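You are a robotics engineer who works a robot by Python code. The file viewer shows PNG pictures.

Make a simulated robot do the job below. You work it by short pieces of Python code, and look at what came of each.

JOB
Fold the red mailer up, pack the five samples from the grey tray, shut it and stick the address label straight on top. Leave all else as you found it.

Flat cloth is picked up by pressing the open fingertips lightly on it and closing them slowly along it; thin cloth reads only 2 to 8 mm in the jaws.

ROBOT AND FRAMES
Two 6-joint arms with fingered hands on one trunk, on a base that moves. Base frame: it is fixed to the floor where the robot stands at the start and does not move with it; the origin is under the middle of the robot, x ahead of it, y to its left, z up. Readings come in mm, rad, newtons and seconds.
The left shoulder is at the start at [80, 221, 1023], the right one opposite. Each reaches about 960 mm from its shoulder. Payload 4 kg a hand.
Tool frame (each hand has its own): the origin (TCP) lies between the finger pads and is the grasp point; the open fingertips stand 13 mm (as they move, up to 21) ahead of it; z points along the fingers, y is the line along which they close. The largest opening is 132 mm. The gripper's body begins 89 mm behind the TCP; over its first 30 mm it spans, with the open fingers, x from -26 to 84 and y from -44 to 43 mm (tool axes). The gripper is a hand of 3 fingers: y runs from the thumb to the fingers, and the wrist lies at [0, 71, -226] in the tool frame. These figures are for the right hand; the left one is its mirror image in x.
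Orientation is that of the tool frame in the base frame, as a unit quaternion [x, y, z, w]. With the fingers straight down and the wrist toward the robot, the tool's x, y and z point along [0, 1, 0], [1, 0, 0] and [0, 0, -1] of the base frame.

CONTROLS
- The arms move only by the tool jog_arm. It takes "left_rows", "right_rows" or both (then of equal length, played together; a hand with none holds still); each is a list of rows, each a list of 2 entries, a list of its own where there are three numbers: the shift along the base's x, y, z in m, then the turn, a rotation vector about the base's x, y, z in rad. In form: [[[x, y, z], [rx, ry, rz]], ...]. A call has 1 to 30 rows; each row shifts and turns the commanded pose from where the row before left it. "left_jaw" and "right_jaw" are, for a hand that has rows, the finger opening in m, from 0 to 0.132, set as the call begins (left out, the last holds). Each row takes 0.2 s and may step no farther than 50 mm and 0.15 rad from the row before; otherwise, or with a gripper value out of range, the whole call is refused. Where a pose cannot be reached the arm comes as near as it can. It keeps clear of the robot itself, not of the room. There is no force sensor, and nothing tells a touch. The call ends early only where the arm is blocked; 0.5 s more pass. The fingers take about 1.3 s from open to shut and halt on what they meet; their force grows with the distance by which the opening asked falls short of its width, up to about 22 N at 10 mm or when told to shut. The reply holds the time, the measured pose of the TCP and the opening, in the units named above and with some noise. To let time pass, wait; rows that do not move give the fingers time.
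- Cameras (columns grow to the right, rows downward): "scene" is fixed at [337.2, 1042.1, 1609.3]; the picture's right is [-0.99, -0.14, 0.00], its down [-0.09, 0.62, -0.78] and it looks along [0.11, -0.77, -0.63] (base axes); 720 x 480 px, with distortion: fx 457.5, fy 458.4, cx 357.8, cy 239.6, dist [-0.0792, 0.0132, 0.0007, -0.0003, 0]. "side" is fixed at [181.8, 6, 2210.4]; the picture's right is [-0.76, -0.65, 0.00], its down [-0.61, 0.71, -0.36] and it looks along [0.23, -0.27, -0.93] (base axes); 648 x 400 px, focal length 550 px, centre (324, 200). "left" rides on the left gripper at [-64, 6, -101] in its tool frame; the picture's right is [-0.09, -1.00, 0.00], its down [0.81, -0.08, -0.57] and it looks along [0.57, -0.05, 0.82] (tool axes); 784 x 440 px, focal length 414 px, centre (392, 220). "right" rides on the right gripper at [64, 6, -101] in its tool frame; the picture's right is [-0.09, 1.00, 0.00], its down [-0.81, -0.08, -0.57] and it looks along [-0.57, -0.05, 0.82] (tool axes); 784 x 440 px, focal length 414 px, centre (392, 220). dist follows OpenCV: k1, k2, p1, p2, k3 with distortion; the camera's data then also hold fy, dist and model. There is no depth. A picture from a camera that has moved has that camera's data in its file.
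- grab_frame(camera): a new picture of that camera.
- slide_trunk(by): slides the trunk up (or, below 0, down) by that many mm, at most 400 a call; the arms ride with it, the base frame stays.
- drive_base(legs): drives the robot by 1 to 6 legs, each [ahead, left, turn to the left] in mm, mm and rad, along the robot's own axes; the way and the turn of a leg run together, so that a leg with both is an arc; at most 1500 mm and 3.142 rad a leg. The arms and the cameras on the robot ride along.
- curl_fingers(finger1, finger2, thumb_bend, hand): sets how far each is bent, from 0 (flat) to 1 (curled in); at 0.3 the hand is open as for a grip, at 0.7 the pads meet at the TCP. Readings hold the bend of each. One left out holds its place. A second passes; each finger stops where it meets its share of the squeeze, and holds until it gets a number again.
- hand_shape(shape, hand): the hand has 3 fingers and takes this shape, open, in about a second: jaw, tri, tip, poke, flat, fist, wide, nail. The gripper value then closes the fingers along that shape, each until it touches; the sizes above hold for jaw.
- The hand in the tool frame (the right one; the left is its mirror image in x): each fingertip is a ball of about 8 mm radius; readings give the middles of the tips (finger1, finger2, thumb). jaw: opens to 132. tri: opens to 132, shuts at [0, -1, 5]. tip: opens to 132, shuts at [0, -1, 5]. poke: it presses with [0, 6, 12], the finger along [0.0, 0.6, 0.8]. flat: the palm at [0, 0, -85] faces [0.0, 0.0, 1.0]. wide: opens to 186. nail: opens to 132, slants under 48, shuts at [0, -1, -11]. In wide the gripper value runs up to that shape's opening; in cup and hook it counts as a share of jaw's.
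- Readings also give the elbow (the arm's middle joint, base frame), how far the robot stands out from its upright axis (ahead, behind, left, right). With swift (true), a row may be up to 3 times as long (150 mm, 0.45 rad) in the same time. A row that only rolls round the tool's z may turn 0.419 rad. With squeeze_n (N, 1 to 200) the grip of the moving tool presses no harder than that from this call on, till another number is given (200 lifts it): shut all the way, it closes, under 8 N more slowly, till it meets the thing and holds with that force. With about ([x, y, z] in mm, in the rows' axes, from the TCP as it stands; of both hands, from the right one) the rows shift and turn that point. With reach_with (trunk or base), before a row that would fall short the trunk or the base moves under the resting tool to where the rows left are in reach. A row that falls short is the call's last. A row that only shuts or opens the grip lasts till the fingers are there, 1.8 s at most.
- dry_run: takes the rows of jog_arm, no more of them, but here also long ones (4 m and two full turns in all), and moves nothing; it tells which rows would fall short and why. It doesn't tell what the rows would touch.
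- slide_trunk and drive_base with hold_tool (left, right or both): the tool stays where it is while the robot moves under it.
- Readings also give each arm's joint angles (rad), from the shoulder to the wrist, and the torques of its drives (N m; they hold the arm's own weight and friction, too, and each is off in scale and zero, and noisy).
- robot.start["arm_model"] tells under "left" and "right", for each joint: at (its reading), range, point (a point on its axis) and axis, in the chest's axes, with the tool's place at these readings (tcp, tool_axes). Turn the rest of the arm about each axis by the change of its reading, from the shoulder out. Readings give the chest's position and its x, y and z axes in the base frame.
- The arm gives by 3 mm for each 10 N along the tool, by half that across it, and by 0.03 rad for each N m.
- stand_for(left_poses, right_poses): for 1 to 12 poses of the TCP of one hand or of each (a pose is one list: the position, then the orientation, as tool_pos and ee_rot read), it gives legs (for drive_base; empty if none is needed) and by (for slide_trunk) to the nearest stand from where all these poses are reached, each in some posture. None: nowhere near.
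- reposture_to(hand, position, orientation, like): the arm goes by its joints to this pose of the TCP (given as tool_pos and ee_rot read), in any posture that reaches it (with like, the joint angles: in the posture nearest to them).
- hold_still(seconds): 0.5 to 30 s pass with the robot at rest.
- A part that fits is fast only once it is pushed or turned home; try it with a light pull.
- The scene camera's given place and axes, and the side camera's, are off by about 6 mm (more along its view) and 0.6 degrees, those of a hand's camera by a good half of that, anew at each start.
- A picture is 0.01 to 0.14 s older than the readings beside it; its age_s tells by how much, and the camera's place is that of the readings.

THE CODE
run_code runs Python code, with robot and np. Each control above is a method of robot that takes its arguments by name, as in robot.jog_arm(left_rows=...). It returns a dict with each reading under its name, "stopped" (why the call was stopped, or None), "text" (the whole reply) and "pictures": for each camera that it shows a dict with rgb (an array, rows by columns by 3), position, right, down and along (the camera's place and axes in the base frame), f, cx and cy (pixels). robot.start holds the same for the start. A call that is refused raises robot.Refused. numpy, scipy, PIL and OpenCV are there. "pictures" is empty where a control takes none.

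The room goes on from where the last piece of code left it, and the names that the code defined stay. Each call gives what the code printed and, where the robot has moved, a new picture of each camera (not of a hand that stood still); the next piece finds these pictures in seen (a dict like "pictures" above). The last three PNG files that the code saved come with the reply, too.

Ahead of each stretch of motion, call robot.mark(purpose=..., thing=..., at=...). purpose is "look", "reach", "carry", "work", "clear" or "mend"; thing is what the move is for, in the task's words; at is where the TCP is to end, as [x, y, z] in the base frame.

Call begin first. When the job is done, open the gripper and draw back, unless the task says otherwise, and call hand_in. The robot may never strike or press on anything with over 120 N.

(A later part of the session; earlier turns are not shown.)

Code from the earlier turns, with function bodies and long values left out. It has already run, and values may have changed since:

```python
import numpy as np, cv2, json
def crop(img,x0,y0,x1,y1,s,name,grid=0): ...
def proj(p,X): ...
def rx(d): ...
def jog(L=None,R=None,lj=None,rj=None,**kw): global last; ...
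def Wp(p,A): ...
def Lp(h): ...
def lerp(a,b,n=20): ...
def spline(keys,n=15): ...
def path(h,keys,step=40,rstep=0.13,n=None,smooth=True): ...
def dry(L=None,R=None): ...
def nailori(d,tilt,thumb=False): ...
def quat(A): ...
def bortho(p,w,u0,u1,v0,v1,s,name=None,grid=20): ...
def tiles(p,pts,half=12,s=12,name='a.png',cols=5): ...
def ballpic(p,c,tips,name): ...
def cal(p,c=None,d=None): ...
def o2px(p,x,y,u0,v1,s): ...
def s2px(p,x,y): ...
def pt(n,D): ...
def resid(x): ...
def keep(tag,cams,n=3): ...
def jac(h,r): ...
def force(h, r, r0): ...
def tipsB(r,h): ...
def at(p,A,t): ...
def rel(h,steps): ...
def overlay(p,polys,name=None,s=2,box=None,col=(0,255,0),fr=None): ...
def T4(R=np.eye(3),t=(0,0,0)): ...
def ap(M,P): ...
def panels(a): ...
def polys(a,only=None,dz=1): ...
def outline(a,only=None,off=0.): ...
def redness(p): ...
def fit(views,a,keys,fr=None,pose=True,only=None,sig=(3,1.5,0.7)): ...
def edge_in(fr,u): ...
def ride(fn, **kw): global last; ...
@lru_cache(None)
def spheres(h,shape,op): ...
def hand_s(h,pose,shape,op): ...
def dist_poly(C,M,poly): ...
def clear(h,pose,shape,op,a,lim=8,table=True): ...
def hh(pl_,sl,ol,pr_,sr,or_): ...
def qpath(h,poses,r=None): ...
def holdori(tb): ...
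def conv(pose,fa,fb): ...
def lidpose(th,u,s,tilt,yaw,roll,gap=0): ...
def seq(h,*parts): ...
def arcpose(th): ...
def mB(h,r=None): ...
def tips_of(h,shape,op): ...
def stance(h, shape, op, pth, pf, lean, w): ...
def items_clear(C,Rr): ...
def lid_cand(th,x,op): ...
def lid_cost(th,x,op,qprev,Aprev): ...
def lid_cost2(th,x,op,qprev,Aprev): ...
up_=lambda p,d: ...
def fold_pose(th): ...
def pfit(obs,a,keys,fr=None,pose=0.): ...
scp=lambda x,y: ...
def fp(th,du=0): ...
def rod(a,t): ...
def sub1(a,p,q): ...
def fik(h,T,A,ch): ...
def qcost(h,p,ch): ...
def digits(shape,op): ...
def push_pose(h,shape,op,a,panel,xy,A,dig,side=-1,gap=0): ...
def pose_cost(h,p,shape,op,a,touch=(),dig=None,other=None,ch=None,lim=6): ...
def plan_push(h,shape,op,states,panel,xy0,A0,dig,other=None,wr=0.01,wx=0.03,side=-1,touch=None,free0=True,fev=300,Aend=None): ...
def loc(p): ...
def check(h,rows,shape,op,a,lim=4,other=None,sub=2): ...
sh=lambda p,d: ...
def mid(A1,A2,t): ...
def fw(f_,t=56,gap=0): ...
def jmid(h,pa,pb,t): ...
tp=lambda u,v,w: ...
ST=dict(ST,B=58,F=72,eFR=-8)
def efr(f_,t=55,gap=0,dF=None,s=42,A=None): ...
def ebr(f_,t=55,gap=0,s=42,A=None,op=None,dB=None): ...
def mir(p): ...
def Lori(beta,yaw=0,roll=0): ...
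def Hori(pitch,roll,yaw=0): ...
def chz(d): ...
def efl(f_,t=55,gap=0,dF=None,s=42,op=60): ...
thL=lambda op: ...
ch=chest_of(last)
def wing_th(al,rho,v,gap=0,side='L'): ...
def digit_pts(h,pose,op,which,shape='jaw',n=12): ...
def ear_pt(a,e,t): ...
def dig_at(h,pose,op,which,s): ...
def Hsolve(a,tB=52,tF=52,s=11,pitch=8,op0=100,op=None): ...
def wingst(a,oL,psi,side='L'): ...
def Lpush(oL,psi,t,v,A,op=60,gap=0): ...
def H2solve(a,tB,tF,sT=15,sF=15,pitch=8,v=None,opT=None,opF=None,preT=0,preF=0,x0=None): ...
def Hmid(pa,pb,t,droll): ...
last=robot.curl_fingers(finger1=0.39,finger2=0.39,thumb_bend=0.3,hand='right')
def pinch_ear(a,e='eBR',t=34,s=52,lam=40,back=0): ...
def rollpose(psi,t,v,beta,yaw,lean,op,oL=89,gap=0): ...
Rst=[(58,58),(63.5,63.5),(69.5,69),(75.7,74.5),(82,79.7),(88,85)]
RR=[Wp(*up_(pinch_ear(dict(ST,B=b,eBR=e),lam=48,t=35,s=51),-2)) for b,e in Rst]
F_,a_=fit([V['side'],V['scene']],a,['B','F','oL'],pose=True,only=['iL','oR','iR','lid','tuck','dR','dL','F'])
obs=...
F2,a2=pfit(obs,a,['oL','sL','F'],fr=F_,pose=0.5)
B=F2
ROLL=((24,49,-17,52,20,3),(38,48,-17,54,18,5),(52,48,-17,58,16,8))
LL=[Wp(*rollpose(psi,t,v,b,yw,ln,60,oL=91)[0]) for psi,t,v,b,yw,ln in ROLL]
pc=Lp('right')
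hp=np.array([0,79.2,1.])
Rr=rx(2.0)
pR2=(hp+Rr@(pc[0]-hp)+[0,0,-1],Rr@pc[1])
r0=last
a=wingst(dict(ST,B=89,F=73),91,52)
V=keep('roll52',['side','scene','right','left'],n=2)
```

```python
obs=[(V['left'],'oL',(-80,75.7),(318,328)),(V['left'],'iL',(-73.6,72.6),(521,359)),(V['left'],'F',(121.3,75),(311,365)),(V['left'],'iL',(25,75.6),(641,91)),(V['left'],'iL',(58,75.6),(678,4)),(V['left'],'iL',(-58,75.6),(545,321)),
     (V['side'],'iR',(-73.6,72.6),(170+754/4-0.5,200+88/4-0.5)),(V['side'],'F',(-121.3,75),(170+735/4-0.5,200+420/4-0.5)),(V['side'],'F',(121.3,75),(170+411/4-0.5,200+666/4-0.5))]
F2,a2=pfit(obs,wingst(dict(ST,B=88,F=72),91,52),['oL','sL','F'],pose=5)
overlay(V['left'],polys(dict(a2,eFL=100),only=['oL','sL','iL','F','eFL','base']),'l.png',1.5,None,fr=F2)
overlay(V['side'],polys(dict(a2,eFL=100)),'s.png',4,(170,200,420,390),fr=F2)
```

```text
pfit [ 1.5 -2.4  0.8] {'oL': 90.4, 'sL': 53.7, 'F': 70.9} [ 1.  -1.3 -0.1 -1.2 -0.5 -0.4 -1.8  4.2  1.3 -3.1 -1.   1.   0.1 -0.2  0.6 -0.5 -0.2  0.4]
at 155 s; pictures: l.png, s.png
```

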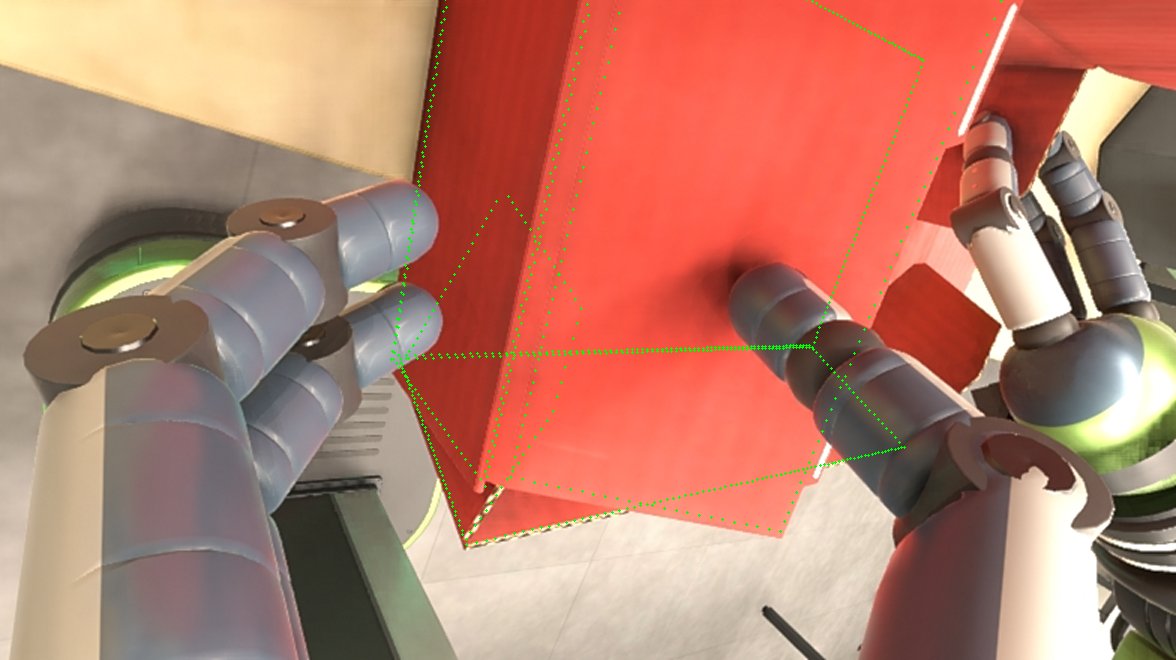

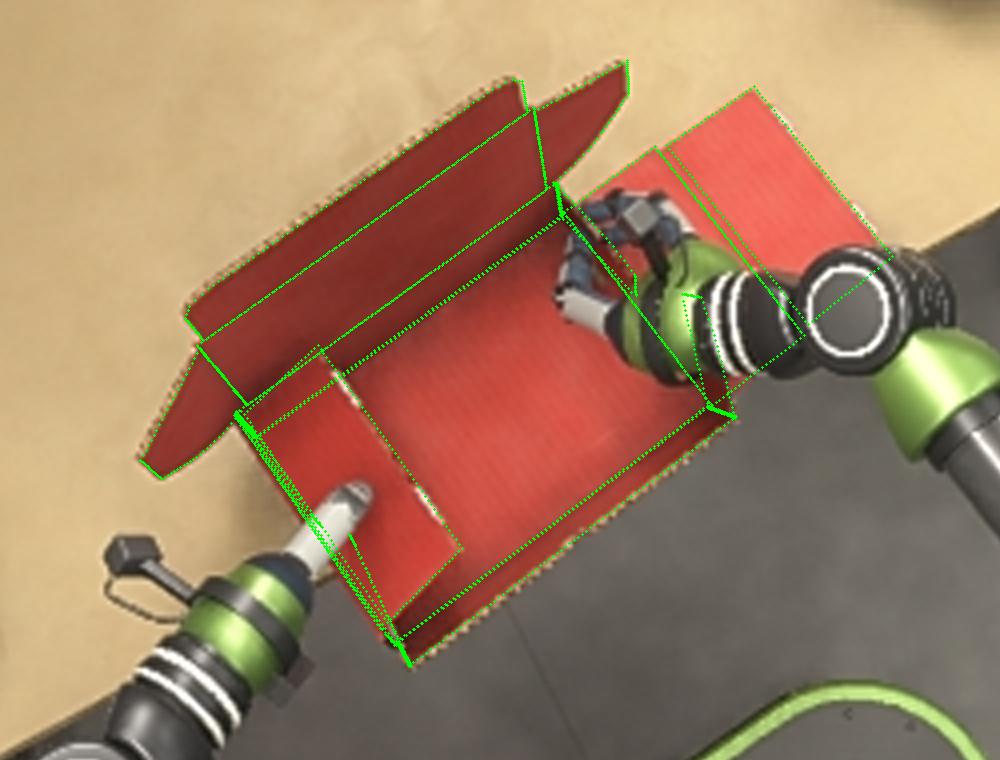

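```python
V2=keep('roll52b',['left'],n=4)
crop(V2['left']['rgb'].astype(np.uint8),270,250,430,380,7,'l.png',grid=20)
obs2=obs+[(V['left'],'iL',(-76,0),(330,322))]
F3,a3=pfit(obs,wingst(dict(ST,B=88,F=72),91,52),['oL','sL','iL','F'],pose=5)
```

```text
pfit [ 1.5 -2.4  0.8] {'oL': 90.4, 'sL': 52.5, 'iL': 1.3, 'F': 70.9} [ 1.  -1.3 -0.1 -1.2 -0.5 -0.4 -1.8  4.2  1.3 -3.1 -1.   1.   0.1 -0.2  0.6 -0.5 -0.2  0.4]
at 155 s; pictures: l.png
```

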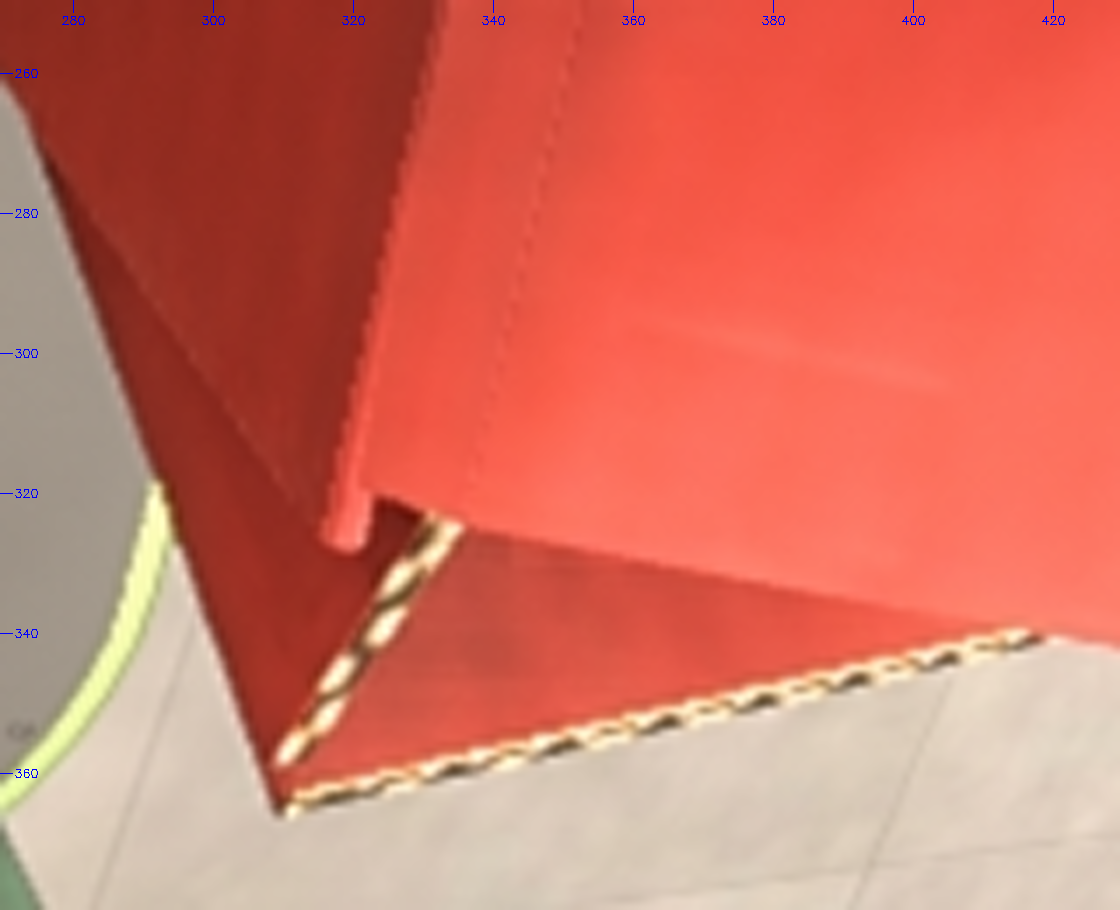

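```python
B=F2; ST.update(a2); ST['B']=88
ROLL=((65,50,-16,62,14,10),(78,52,-16,67,11,12),(90,53,-16,72,9,13))
LL=[Wp(*rollpose(psi,t,v,b,yw,ln,60,oL=90.5)[0]) for psi,t,v,b,yw,ln in ROLL]
for p,r_ in zip(LL,ROLL): print(loc(p)[0].round(),clear('left',loc(p),'jaw',60,wingst(ST,90.5,r_[0]),lim=6))
r1=last
jog(L=LL)
print(force('right',last,r0),force('left',last,r0),tipsB(last,'left'))
a=wingst(dict(ST,F=80),90.5,90)
V=keep('roll90',['side','scene','right','left'],n=2)
overlay(V['left'],polys(a,only=['oL','sL','iL','F','eFL','base']),'l.png',1.5,None,fr=B)
overlay(V['scene'],polys(a),'c.png',4,(280,80,480,260),fr=B)
overlay(V['side'],polys(a),'s.png',4,(170,200,420,390),fr=B)
```

```text
[-111.  -22.   94.] {'thd/iL-': 6, 'thT/iL-': 0}
[-104.  -21.   86.] {'f2T/eFL-': 6, 'f2T/oL-': 4, 'thT/iL-': 0}
[-101.  -20.   77.] {'f2T/eFL-': 5, 'f2T/oL-': 2, 'thT/iL-': 0}
left n 3 at [-102.9  -20.1   78.9] err [-1.6  0.   1.8] rot err [0.009, -0.009, -0.004] w 61.6
["left joints allow a turn about the tool's z of: [1.222, -1.047]"]
[-1.4  1.5 -2. ] [-0.8  0.6 -7. ] [[-139.9  -10.1   66.2]
 [-135.1  -33.1   59.6]
 [ -63.3  -15.4   89.4]]
at 156 s; pictures: scene, left, side, l.png, c.png, s.png
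```

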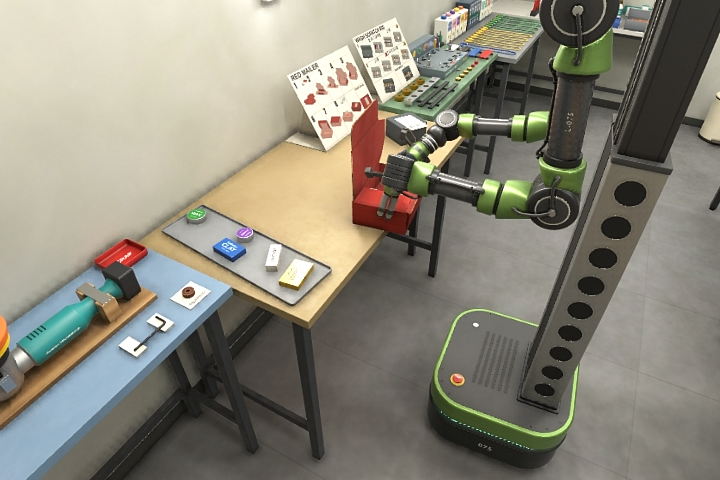

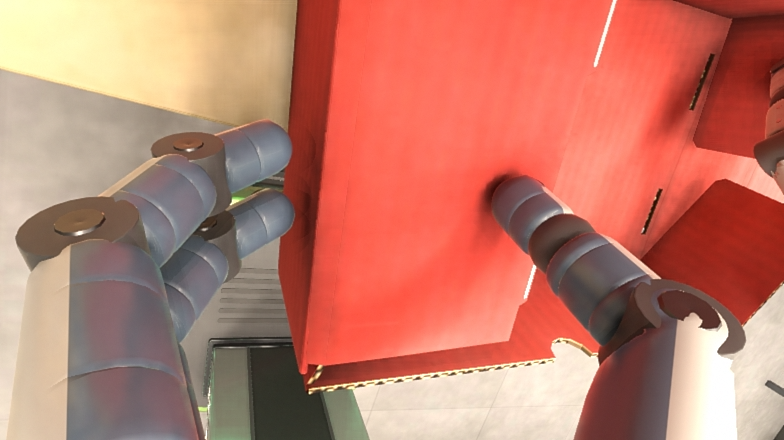

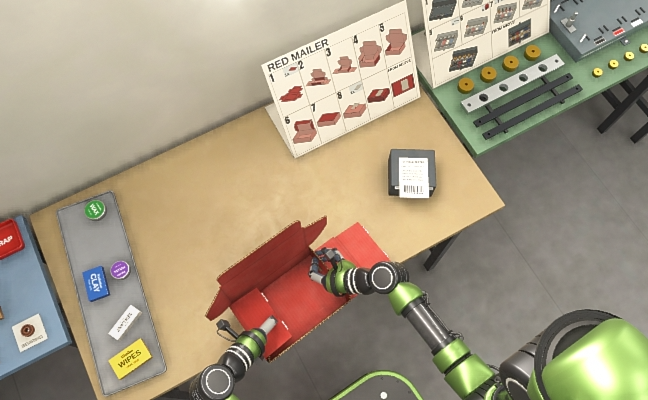

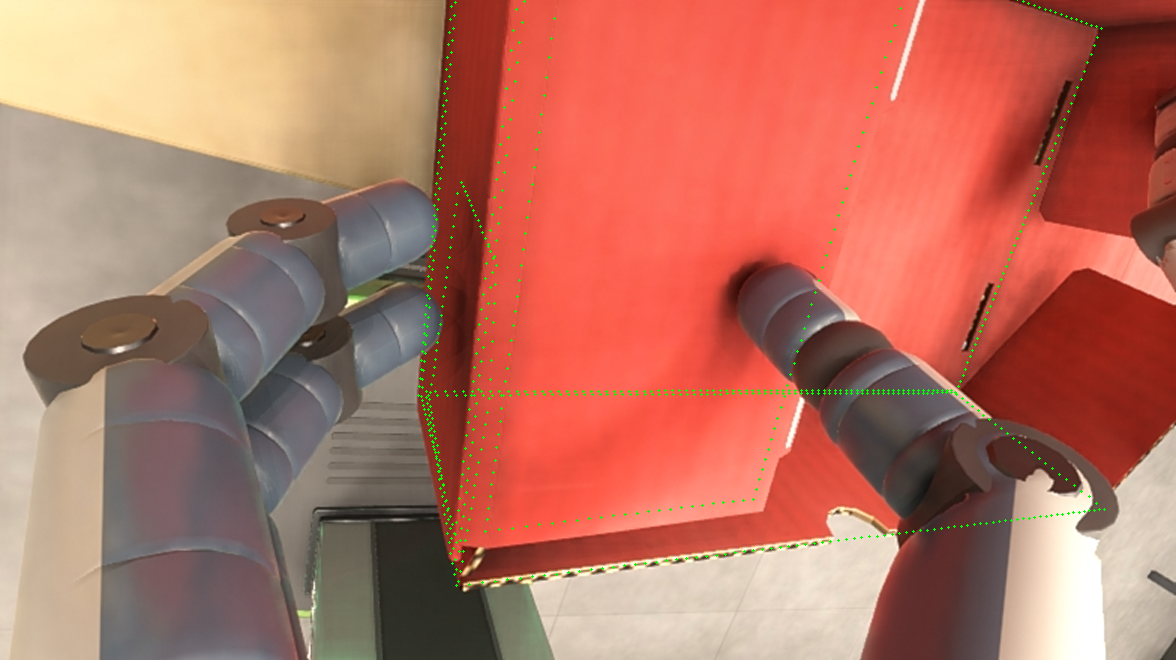

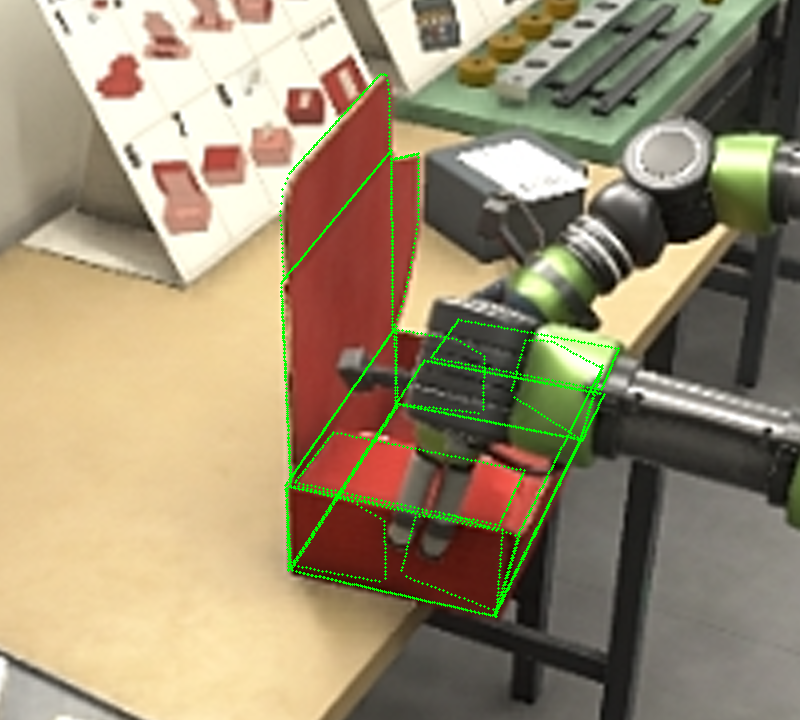

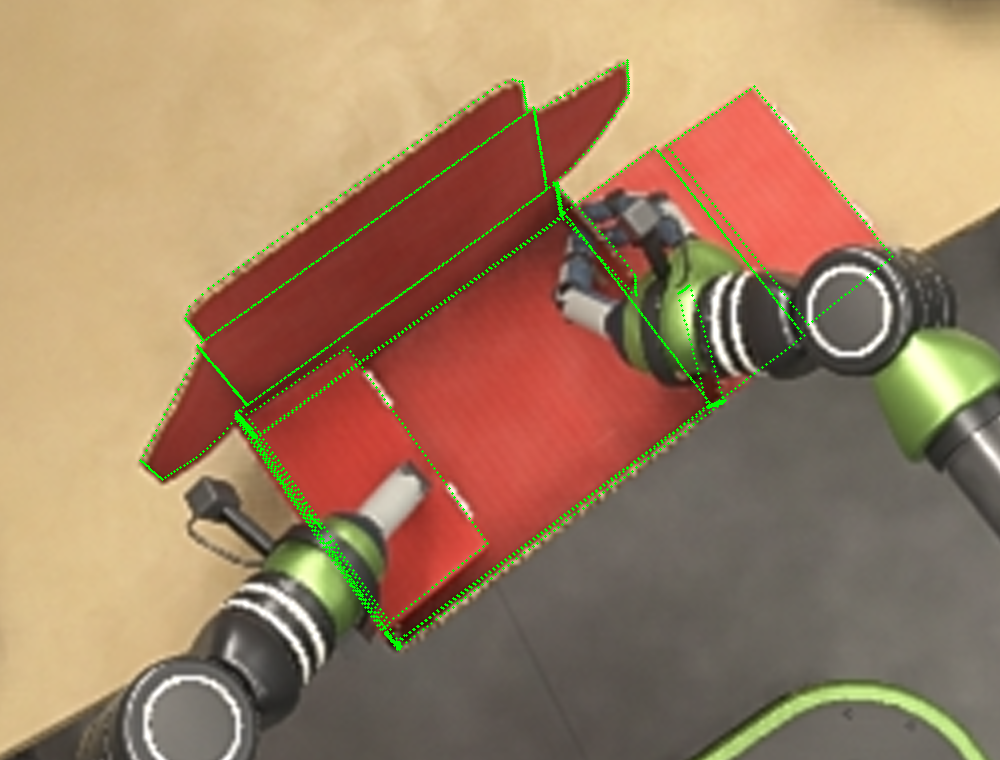

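```python
ST['F']=82
ROLL=((103,54,-16,78,6,14),(116,54,-16,84,3,16),(129,54,-16,89,0,17))
LA=[rollpose(psi,t,v,b,yw,ln,60,oL=90)[0] for psi,t,v,b,yw,ln in ROLL]
for p,r_ in zip(LA,ROLL): print(p[0].round(),clear('left',p,'jaw',60,wingst(ST,90,r_[0]),lim=14),hh(p,'jaw',60,Lp('right'),'jaw',4)[0])
Afin=Lori(90,0,17)
LB=[(np.array([-114,-18,40.]),Afin),(np.array([-120,-18,32.]),Afin),(np.array([-120.3,-18,29.]),Afin),(np.array([-120.3,-18,27.]),Afin),(np.array([-120.3,-18,25.]),Afin),(np.array([-120.3,-18,23.]),Afin)]
print(clear('left',LB[-1],'jaw',10,wingst(ST,90,180),lim=14))
robot.mark(purpose='work',thing='left inner wall of the red mailer',at=Wp(*LB[-1])[0].round().tolist())
jog(L=[Wp(*p) for p in LA])
print(force('right',last,r0),force('left',last,r0),tipsB(last,'left'))
a=wingst(ST,90,129)
V=keep('roll129',['side','left'],n=2)
overlay(V['left'],polys(a,only=['oL','sL','iL','F','base']),'l.png',1.5,None,fr=B)
overlay(V['side'],polys(a),'s.png',4,(170,200,420,390),fr=B)
```

```text
[-101.  -19.   69.] {'f1d/eFL-': 12, 'f1T/eFL-': 9, 'f2d/eFL-': 9, 'f2T/eFL-': 6, 'f1d/oL-': 10, 'f1T/oL-': 6, 'f2d/oL-': 7, 'f2T/oL-': 4, 'f1d/sL+': 13, 'f1T/sL+': 14, 'thd/iL-': 6, 'thT/iL-': 0} 116
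[-104.  -18.   61.] {'f1T/eFL-': 12, 'f2d/eFL-': 13, 'f2T/eFL-': 10, 'f1d/oL-': 12, 'f1T/oL-': 9, 'f2d/oL-': 11, 'f2T/oL-': 8, 'thd/iL-': 6, 'thT/iL-': 0} 113
[-108.  -17.   53.] {'f1T/oL-': 14, 'f2T/oL-': 14, 'thd/iL-': 6, 'thT/iL-': 0} 115
{'f2T/base+': 8, 'thT/base+': 9, 'f1d/eBL-': 11, 'f1T/eBL-': 7, 'f1d/eFL-': 7, 'f1T/eFL-': 3, 'f2d/eFL-': 7, 'f2T/eFL-': 3, 'thd/eFL+': 9, 'thT/eFL+': 6, 'f1m/oL-': 13, 'f1d/oL-': 5, 'f1T/oL-': 1, 'f2m/oL-': 13, 'f2d/oL-': 5, 'f2T/oL-': 1, 'thd/oL+': 12, 'thT/oL+': 8, 'f1d/iL+': 12, 'f1T/iL+': 8, 'f2d/iL+': 12, 'f2T/iL+': 8, 'thd/iL-': 5, 'thT/iL-': 2, 'f2T/table': 9, 'thT/table': 11}
left n 3 at [-105.8  -16.8   78.9] err [ 2.5  0.2 26.1] rot err [0.03, -0.081, -0.012] w 61.7
["left joints allow a turn about the tool's z of: [1.396, -1.047]"]
[ 1.4 -8.6  3.4] [ -8.2   9.6 -54.2] [[-143.7   -3.1   75.3]
 [-142.4  -25.9   66.4]
 [ -63.9  -16.3   80. ]]
at 158 s; pictures: scene, left, side, l.png, s.png
```

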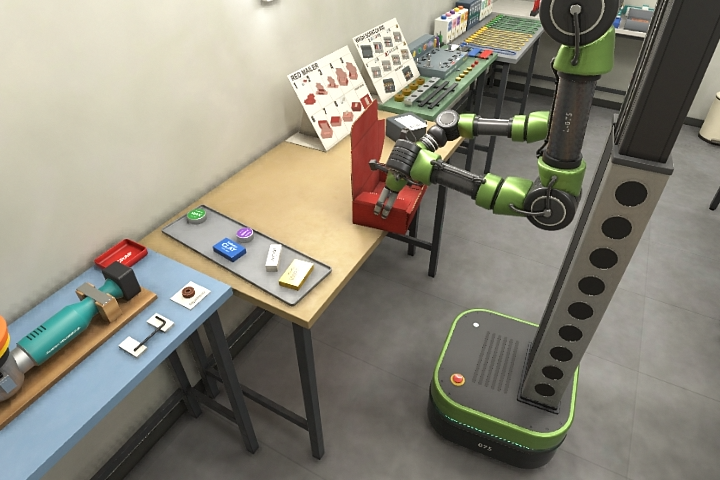

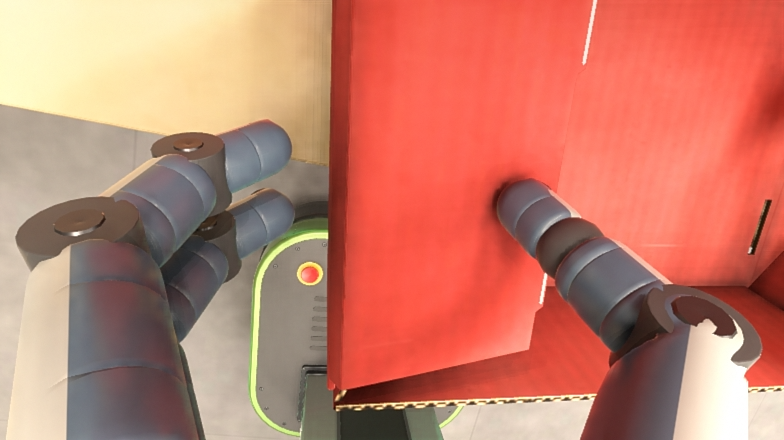

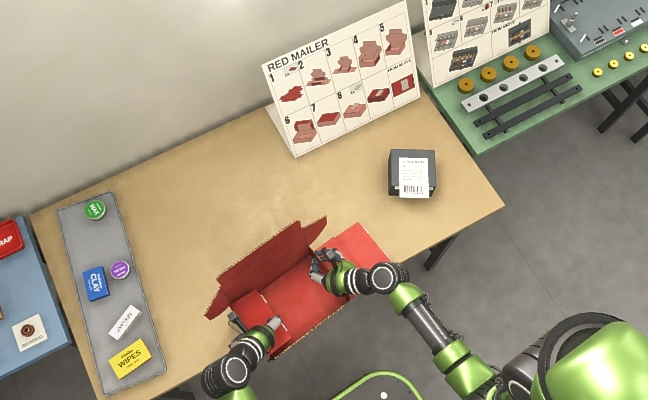

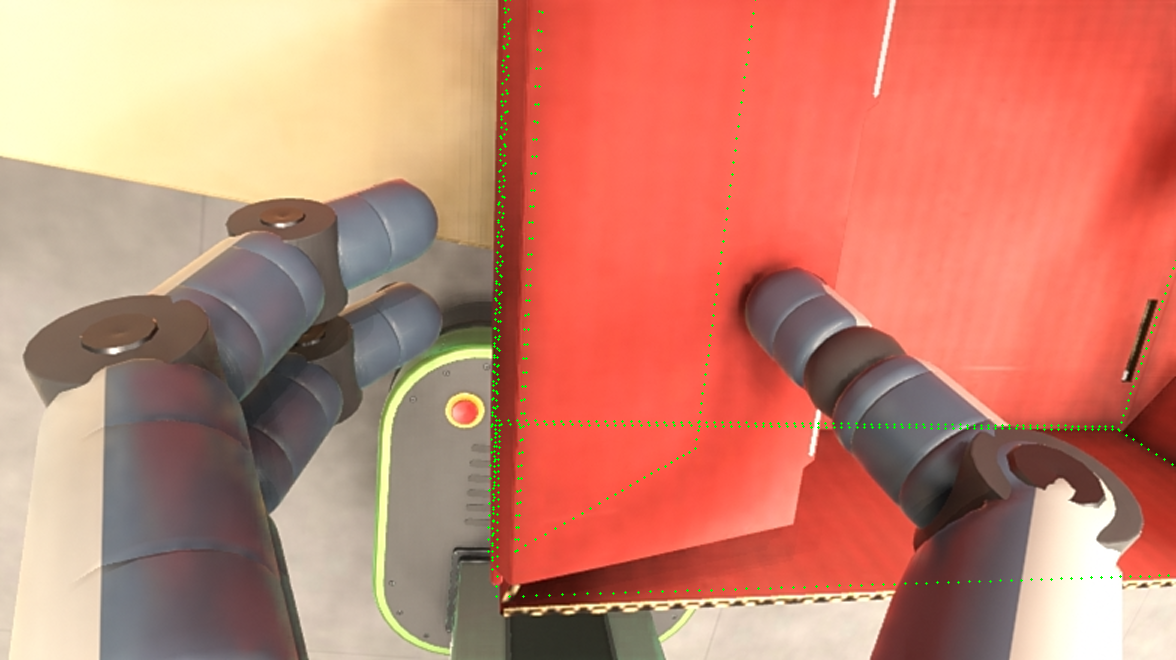

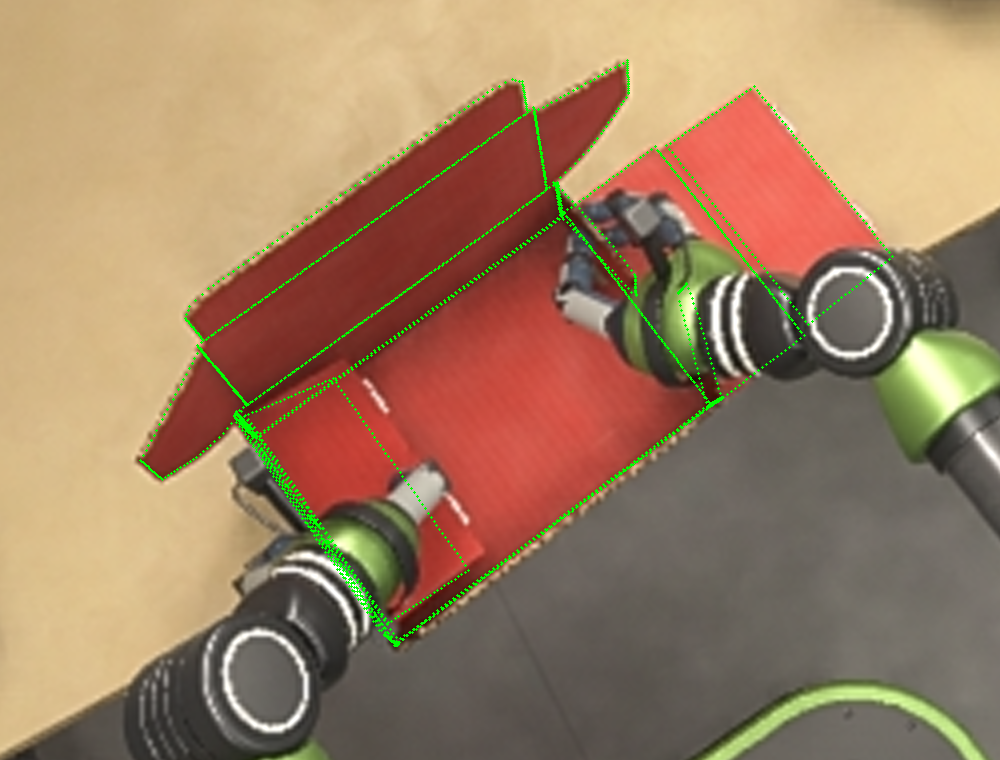

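```python
V=keep('jam',['side','scene','left','right'],n=4)
crop(V['left']['rgb'].astype(np.uint8),300,340,420,430,9,'l.png',grid=10)
crop(V['scene']['rgb'].astype(np.uint8),335,150,445,245,9,'c.png',grid=10)
crop(V['side']['rgb'].astype(np.uint8),200,260,330,375,8,'s.png',grid=10)
```

```text
at 158 s; pictures: l.png, c.png, s.png
```

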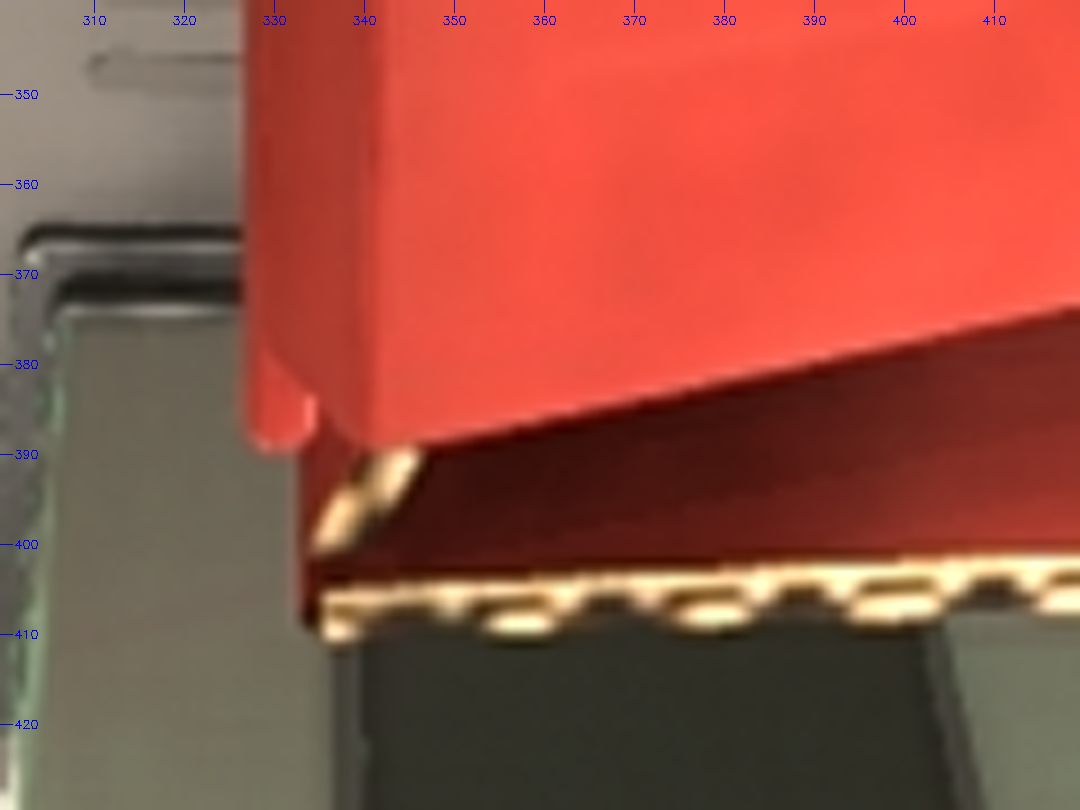

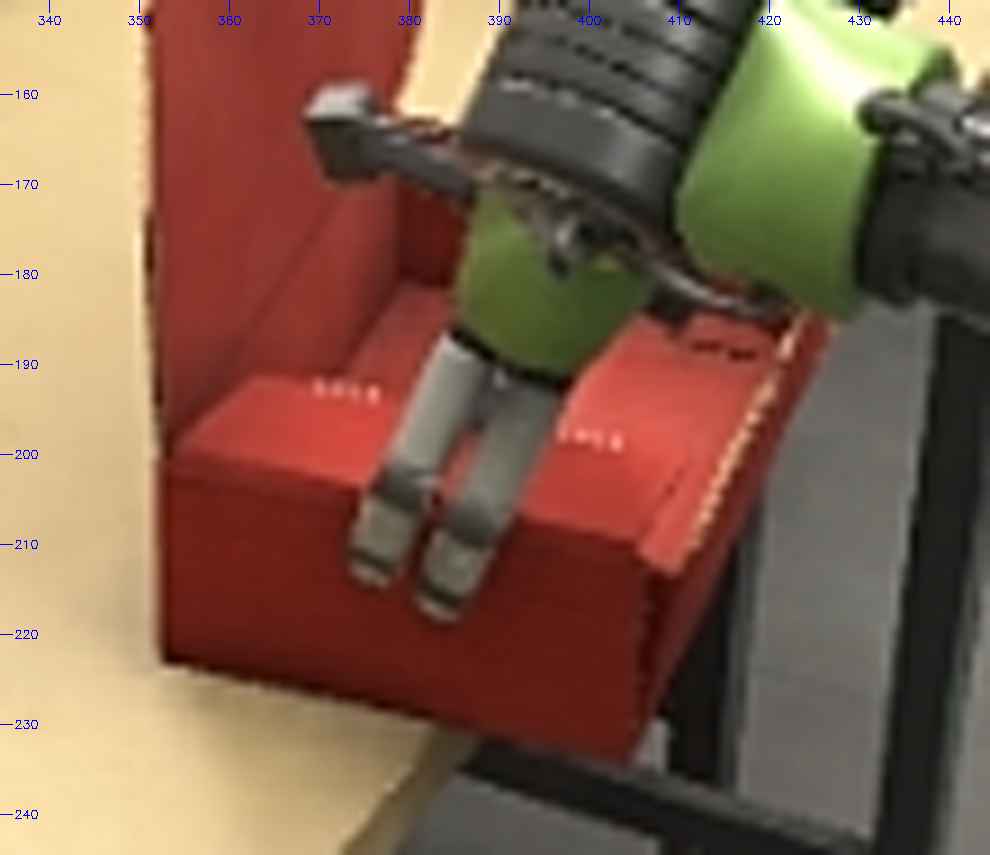

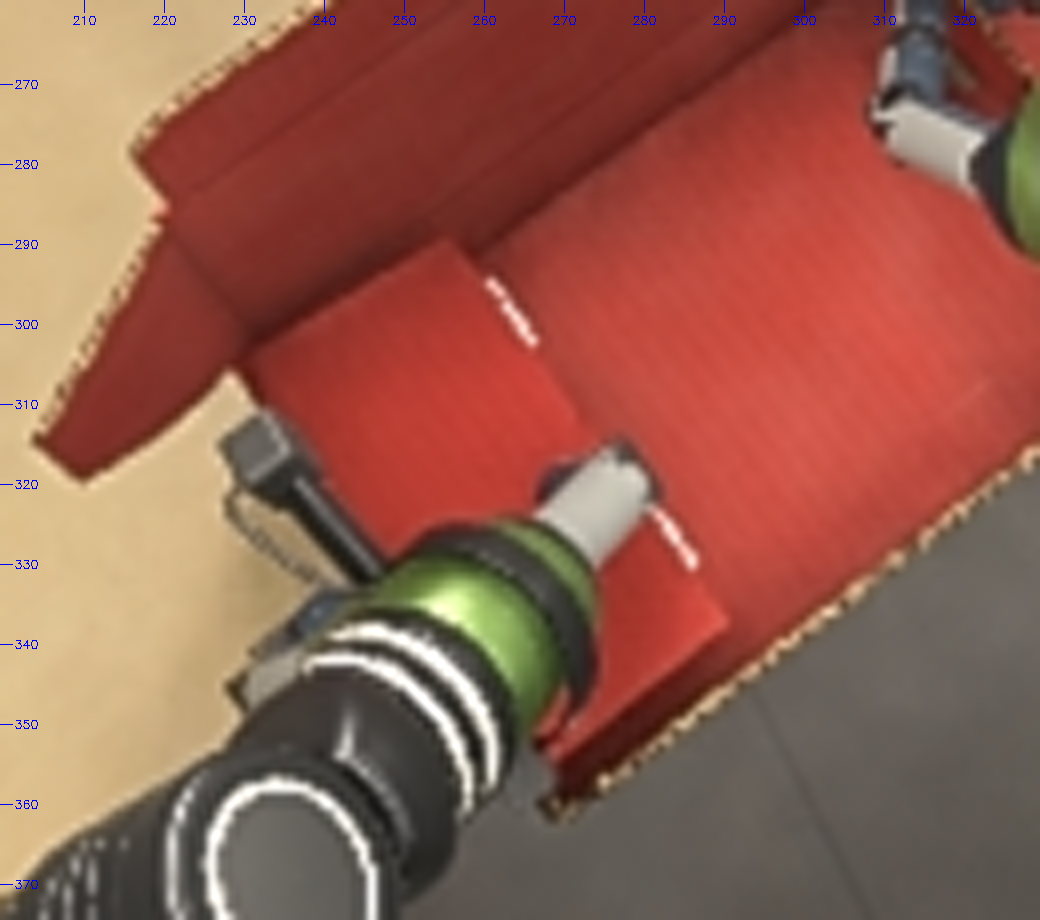

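```python
obs=[(V['left'],'oL',(-80,75.7),(330.5,387)),(V['left'],'iL',(-76,0),(341,388)),(V['left'],'iL',(-73.6,72.6),(529,349)),(V['left'],'F',(121.3,75),(335,408)),(V['left'],'eFL',(-73,0),(336,399.5)),(V['left'],'iL',(25,75.6),(586,64)),
     (V['side'],'iR',(-73.6,72.6),(170+754/4-0.5,200+88/4-0.5)),(V['side'],'iL',(-73.6,72.6),(290.5,337)),(V['side'],'iL',(73.6,72.6),(255.5,289.5)),(V['side'],'F',(121.3,75),(268.5,361))]
F2,a2=pfit(obs,dict(ST,B=88,F=79,oL=90,sL=50,iL=50),['oL','sL','iL','F'],pose=3)
for e in (100,110,120,130):
    M=panels(dict(a2,eFL=e))['eFL'][0]; q=proj(V['left'],F2.W(ap(M,[(-73,0),(-72.2,12)]))); d=q[1]-q[0]; print(e,np.degrees(np.arctan2(-d[1],d[0])).round(),ear_pt(dict(a2,eFL=e),'eFL',51).round(1))
print('seen',np.degrees(np.arctan2(11,9.5)).round())
th=np.array([-70,-32,87.])
for b,yw,ln in ((75,8,13),(85,25,8),(95,45,4),(95,65,0),(85,75,0),(70,75,0),(70,85,0),(70,85,-15),(70,75,-15)):
    p=at(th,Lori(b,yw,ln),thL(60)); q,s_,el=fik('left',*Wp(*p),ch); T=np.array(tips_of('left','jaw',60))@p[1].T+p[0]
    print(b,yw,ln,q.round(),T[:2].round().tolist(),hh(p,'jaw',60,Lp('right'),'jaw',4)[0],clear('left',p,'jaw',60,dict(a2,sL=60,iL=28,eFL=118),lim=8))
```

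```text
pfit [ 0.6 -0.1  0.6] {'oL': 90.5, 'sL': 22.5, 'iL': 77.1, 'F': 81.3} [ 0.1 -1.4 -0.6 -1.1 -0.   0.1 -0.  -1.  -0.3  0.2 -0.1  3.1 -0.7 -1.  -0.1 -0.3 -0.4 -1.3  1.1  0.7]
100 76.0 [-112.4  -40.2   77.6]
110 64.0 [-103.9  -42.4   77.3]
120 53.0 [-95.8 -46.2  76.7]
130 44.0 [-88.5 -51.2  75.9]
seen 49.0
75 8 13 [ -1. -15. 109.  53. -75.  90.] [[-146.0, -26.0, 69.0], [-143.0, -49.0, 64.0]] 129 {'thd/iL-': 3, 'thT/iL-': -3}
85 25 8 [-12. -16. 114.  31. -65. 122.] [[-145.0, -53.0, 81.0], [-135.0, -74.0, 78.0]] 119 {'f2d/oL-': 7, 'f2T/oL-': 3, 'f2d/sL-': 7, 'f2T/sL-': 4, 'thd/iL-': 3, 'thT/iL-': -3}
95 45 4 [-21. -12. 114.   9. -68. 158.] [[-133.0, -78.0, 94.0], [-116.0, -95.0, 92.0]] 117 {'thd/iL-': 2, 'thT/iL-': -3}
95 65 0 [ -24.  -12.  114.   -2.  -68. -177.] [[-113.0, -97.0, 93.0], [-92.0, -107.0, 93.0]] 127 {'thd/iL-': 3, 'thT/iL-': -3}
85 75 0 [ -29.  -17.  116.  -15.  -56. -158.] [[-101.0, -103.0, 79.0], [-78.0, -109.0, 79.0]] 132 {'f1T/F-': 4, 'thd/iL-': 3, 'thT/iL-': -3}
70 75 0 [ -34.  -25.  114.  -34.  -36. -140.] [[-100.0, -99.0, 60.0], [-77.0, -105.0, 60.0]] 135 {'f1d/F-': 5, 'f1T/F-': 1, 'f2T/F-': 7, 'thd/iL-': 3, 'thT/iL-': -3}
70 85 0 [ -41.  -22.  113.  -47.  -48. -122.] [[-88.0, -103.0, 60.0], [-64.0, -105.0, 60.0]] 135 {'f1T/F-': 6, 'f2T/F-': 8, 'thd/iL-': 3, 'thT/iL-': -3}
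70 85 -15 [ -31.  -26.  114.  -34.  -33. -123.] [[-81.0, -104.0, 58.0], [-58.0, -106.0, 64.0]] 138 {'f1T/F-': 7, 'f2T/F-': 8, 'thd/iL-': 3, 'thT/iL-': -3}
70 75 -15 [ -22.  -27.  114.   -4.  -27. -159.] [[-93.0, -101.0, 58.0], [-71.0, -107.0, 64.0]] 138 {'f1d/F-': 7, 'f1T/F-': 4, 'thd/iL-': 3, 'thT/iL-': -3}
at 158 s; pictures: none, as the robot has not moved
```

```python
B=F2; ST.update(a2); ST['eFL']=124
aj=dict(ST,sL=45,iL=43)
res=[]
for b in (66,72,78):
    for yw in (45,50,55,60,65,70):
        for ln in (0,-10,-20,-30,-40):
            for thv in (-30,-36,-42,-48):
                p=at([-68,thv,90],Lori(b,yw,ln),thL(60)); q,s_,el=fik('left',*Wp(*p),ch); T=np.array(tips_of('left','jaw',60))@p[1].T+p[0]
                cl=clear('left',p,'jaw',60,aj,lim=8); m=min([99]+[v for k,v in cl.items() if not(k.startswith('th') and 'iL' in k)])
                fm=min([99]+[v for k,v in cl.items() if k.endswith('/F-')])
                if 0<q[5]<167 and m>=2 and fm<8 and T[0,0]>-116: res.append((b,yw,ln,thv,q.round().tolist(),T[:2].round().tolist(),m))
for r_ in res: print(r_)
```

```text
(66, 45, -30, -48, [6.0, -19.0, 105.0, 67.0, -61.0, 130.0], [[-114.0, -102.0, 56.0], [-99.0, -116.0, 68.0]], 5)
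(66, 45, -40, -42, [10.0, -15.0, 99.0, 71.0, -67.0, 135.0], [[-110.0, -100.0, 58.0], [-97.0, -113.0, 73.0]], 3)
(66, 50, -20, -48, [-1.0, -24.0, 111.0, 60.0, -48.0, 130.0], [[-113.0, -102.0, 56.0], [-96.0, -116.0, 64.0]], 5)
(66, 50, -30, -42, [5.0, -21.0, 106.0, 66.0, -55.0, 133.0], [[-109.0, -99.0, 56.0], [-93.0, -113.0, 68.0]], 3)
(66, 50, -40, -42, [9.0, -18.0, 101.0, 71.0, -61.0, 136.0], [[-104.0, -103.0, 58.0], [-90.0, -115.0, 73.0]], 6)
(66, 55, -10, -48, [-11.0, -28.0, 114.0, 45.0, -32.0, 140.0], [[-113.0, -102.0, 56.0], [-94.0, -115.0, 60.0]], 5)
(66, 55, -20, -42, [-4.0, -25.0, 111.0, 57.0, -41.0, 136.0], [[-109.0, -99.0, 56.0], [-90.0, -112.0, 64.0]], 3)
(66, 55, -30, -42, [2.0, -23.0, 108.0, 65.0, -48.0, 136.0], [[-104.0, -103.0, 56.0], [-87.0, -115.0, 68.0]], 6)
(66, 55, -40, -36, [7.0, -20.0, 102.0, 71.0, -55.0, 138.0], [[-99.0, -100.0, 58.0], [-84.0, -111.0, 73.0]], 3)
(66, 60, -10, -42, [-15.0, -28.0, 114.0, 33.0, -26.0, 154.0], [[-109.0, -100.0, 56.0], [-88.0, -111.0, 60.0]], 3)
(66, 60, -20, -42, [-7.0, -27.0, 112.0, 51.0, -33.0, 144.0], [[-103.0, -103.0, 56.0], [-84.0, -114.0, 64.0]], 6)
(66, 60, -30, -36, [-1.0, -24.0, 108.0, 62.0, -41.0, 141.0], [[-98.0, -100.0, 56.0], [-80.0, -110.0, 68.0]], 3)
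(66, 60, -40, -36, [5.0, -22.0, 104.0, 71.0, -48.0, 140.0], [[-93.0, -103.0, 58.0], [-77.0, -112.0, 73.0]], 5)
(66, 65, -20, -36, [-11.0, -27.0, 113.0, 41.0, -27.0, 156.0], [[-98.0, -100.0, 56.0], [-77.0, -109.0, 64.0]], 3)
(66, 65, -30, -36, [-4.0, -26.0, 110.0, 58.0, -33.0, 146.0], [[-93.0, -102.0, 56.0], [-74.0, -111.0, 68.0]], 5)
(66, 65, -40, -36, [2.0, -24.0, 106.0, 70.0, -40.0, 143.0], [[-87.0, -104.0, 58.0], [-71.0, -112.0, 73.0]], 7)
(66, 70, -30, -36, [-8.0, -28.0, 111.0, 51.0, -25.0, 156.0], [[-87.0, -104.0, 56.0], [-67.0, -111.0, 68.0]], 7)
(66, 70, -40, -30, [-1.0, -26.0, 106.0, 67.0, -32.0, 147.0], [[-81.0, -100.0, 58.0], [-64.0, -106.0, 73.0]], 3)
(72, 45, -40, -48, [8.0, -13.0, 100.0, 66.0, -71.0, 139.0], [[-115.0, -104.0, 63.0], [-102.0, -117.0, 79.0]], 6)
(72, 50, -30, -48, [4.0, -19.0, 108.0, 59.0, -60.0, 140.0], [[-114.0, -105.0, 63.0], [-98.0, -119.0, 75.0]], 7)
(72, 50, -40, -42, [8.0, -15.0, 101.0, 65.0, -66.0, 142.0], [[-110.0, -102.0, 63.0], [-96.0, -114.0, 79.0]], 4)
(72, 55, -20, -42, [-4.0, -23.0, 113.0, 48.0, -47.0, 145.0], [[-112.0, -100.0, 63.0], [-94.0, -113.0, 71.0]], 2)
(72, 55, -30, -42, [2.0, -20.0, 109.0, 57.0, -54.0, 144.0], [[-108.0, -103.0, 63.0], [-91.0, -115.0, 75.0]], 5)
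(72, 55, -40, -36, [7.0, -17.0, 103.0, 65.0, -61.0, 144.0], [[-105.0, -100.0, 63.0], [-89.0, -110.0, 79.0]], 2)
(72, 60, -10, -42, [-15.0, -26.0, 116.0, 25.0, -35.0, 162.0], [[-111.0, -102.0, 64.0], [-91.0, -113.0, 68.0]], 4)
(72, 60, -20, -42, [-7.0, -25.0, 114.0, 42.0, -41.0, 153.0], [[-107.0, -104.0, 63.0], [-88.0, -115.0, 71.0]], 6)
(72, 60, -30, -36, [-0.0, -22.0, 110.0, 54.0, -48.0, 148.0], [[-103.0, -100.0, 63.0], [-85.0, -111.0, 75.0]], 3)
(72, 60, -40, -36, [5.0, -19.0, 105.0, 64.0, -54.0, 147.0], [[-99.0, -103.0, 63.0], [-83.0, -112.0, 79.0]], 5)
(72, 65, -20, -36, [-10.0, -25.0, 114.0, 34.0, -36.0, 163.0], [[-102.0, -101.0, 63.0], [-81.0, -111.0, 71.0]], 3)
(72, 65, -30, -36, [-3.0, -24.0, 111.0, 50.0, -42.0, 154.0], [[-97.0, -103.0, 63.0], [-78.0, -112.0, 75.0]], 5)
(72, 65, -40, -36, [3.0, -22.0, 106.0, 62.0, -48.0, 150.0], [[-93.0, -105.0, 63.0], [-76.0, -113.0, 79.0]], 7)
(72, 70, -30, -30, [-6.0, -24.0, 111.0, 44.0, -35.0, 163.0], [[-91.0, -99.0, 63.0], [-72.0, -107.0, 75.0]], 2)
(72, 70, -40, -30, [0.0, -23.0, 107.0, 59.0, -41.0, 155.0], [[-87.0, -101.0, 63.0], [-70.0, -107.0, 79.0]], 3)
(78, 50, -40, -42, [7.0, -12.0, 101.0, 60.0, -71.0, 146.0], [[-115.0, -101.0, 69.0], [-101.0, -113.0, 85.0]], 2)
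(78, 55, -20, -42, [-5.0, -20.0, 113.0, 41.0, -54.0, 152.0], [[-116.0, -101.0, 70.0], [-97.0, -113.0, 78.0]], 2)
(78, 55, -30, -42, [1.0, -17.0, 109.0, 51.0, -61.0, 149.0], [[-113.0, -103.0, 69.0], [-96.0, -115.0, 81.0]], 4)
(78, 55, -40, -42, [6.0, -15.0, 103.0, 60.0, -66.0, 149.0], [[-110.0, -105.0, 69.0], [-95.0, -115.0, 85.0]], 6)
(78, 60, -10, -42, [-15.0, -23.0, 117.0, 21.0, -45.0, 166.0], [[-113.0, -103.0, 71.0], [-93.0, -115.0, 76.0]], 4)
(78, 60, -20, -42, [-7.0, -21.0, 114.0, 36.0, -49.0, 159.0], [[-110.0, -104.0, 70.0], [-91.0, -116.0, 78.0]], 5)
(78, 60, -30, -42, [-1.0, -19.0, 110.0, 48.0, -55.0, 154.0], [[-107.0, -106.0, 69.0], [-89.0, -117.0, 81.0]], 7)
(78, 60, -40, -36, [5.0, -16.0, 105.0, 58.0, -61.0, 152.0], [[-104.0, -102.0, 69.0], [-88.0, -111.0, 85.0]], 3)
(78, 65, -20, -36, [-10.0, -22.0, 115.0, 30.0, -45.0, 167.0], [[-105.0, -102.0, 70.0], [-84.0, -111.0, 78.0]], 3)
(78, 65, -30, -36, [-3.0, -21.0, 111.0, 45.0, -50.0, 160.0], [[-102.0, -103.0, 69.0], [-83.0, -112.0, 81.0]], 5)
(78, 65, -40, -36, [4.0, -19.0, 106.0, 57.0, -55.0, 156.0], [[-98.0, -105.0, 69.0], [-82.0, -113.0, 85.0]], 6)
(78, 70, -30, -36, [-5.0, -22.0, 113.0, 40.0, -44.0, 167.0], [[-96.0, -106.0, 69.0], [-76.0, -113.0, 81.0]], 7)
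(78, 70, -40, -30, [2.0, -20.0, 108.0, 54.0, -49.0, 160.0], [[-92.0, -101.0, 69.0], [-75.0, -108.0, 85.0]], 3)
at 158 s; pictures: none, as the robot has not moved
```

```python
print(Lp('left')[0].round(1),(Lp('left')[0]+Lp('left')[1]@thL(60)).round(1),tipsB(last,'left')[2])
def Lth(u,w,b,v=None,yw=3,ln=15): return at([u,-14 if v is None else v,w],Lori(b,yw,ln),thL(60))
K=[Lth(-66,80,83),Lth(-75,81,82),Lth(-84,80.5,81),Lth(-92,79,80)]
robot.mark(purpose='mend',thing='front-left ear propping the inner wall of the red mailer',at=Wp(*K[-1])[0].round().tolist())
jog(L=[Wp(*p) for p in K])
print(force('right',last,r0),force('left',last,r0),tipsB(last,'left'))
a=dict(ST,oL=70,sL=30,iL=90,F=85,eFL=92)
V=keep('dragout',['side','left','scene'],n=2)
overlay(V['left'],polys(a,only=['oL','sL','iL','F','base','eFL']),'l.png',1.5,None,fr=B)
overlay(V['side'],polys(a),'s.png',4,(170,200,420,390),fr=B)
```

```text
[-109.1  -15.7   52.8] [-70.1 -15.1  49.7] [-64.7 -15.5  80. ]
left n 4 at [-132.5  -15.3   77.9] err [-1.4  0.   1.7] rot err [0.008, -0.001, 0.005] w 57.2
["left joints allow a turn about the tool's z of: [1.047, -1.222]"]
[ 0.5  1.9 -0.2] [-2.4  1.  -4. ] [[-170.3   -2.7   70.9]
 [-167.9  -25.8   63.3]
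 [ -96.9  -13.9   80.1]]
at 159 s; pictures: scene, left, side, l.png, s.png
```

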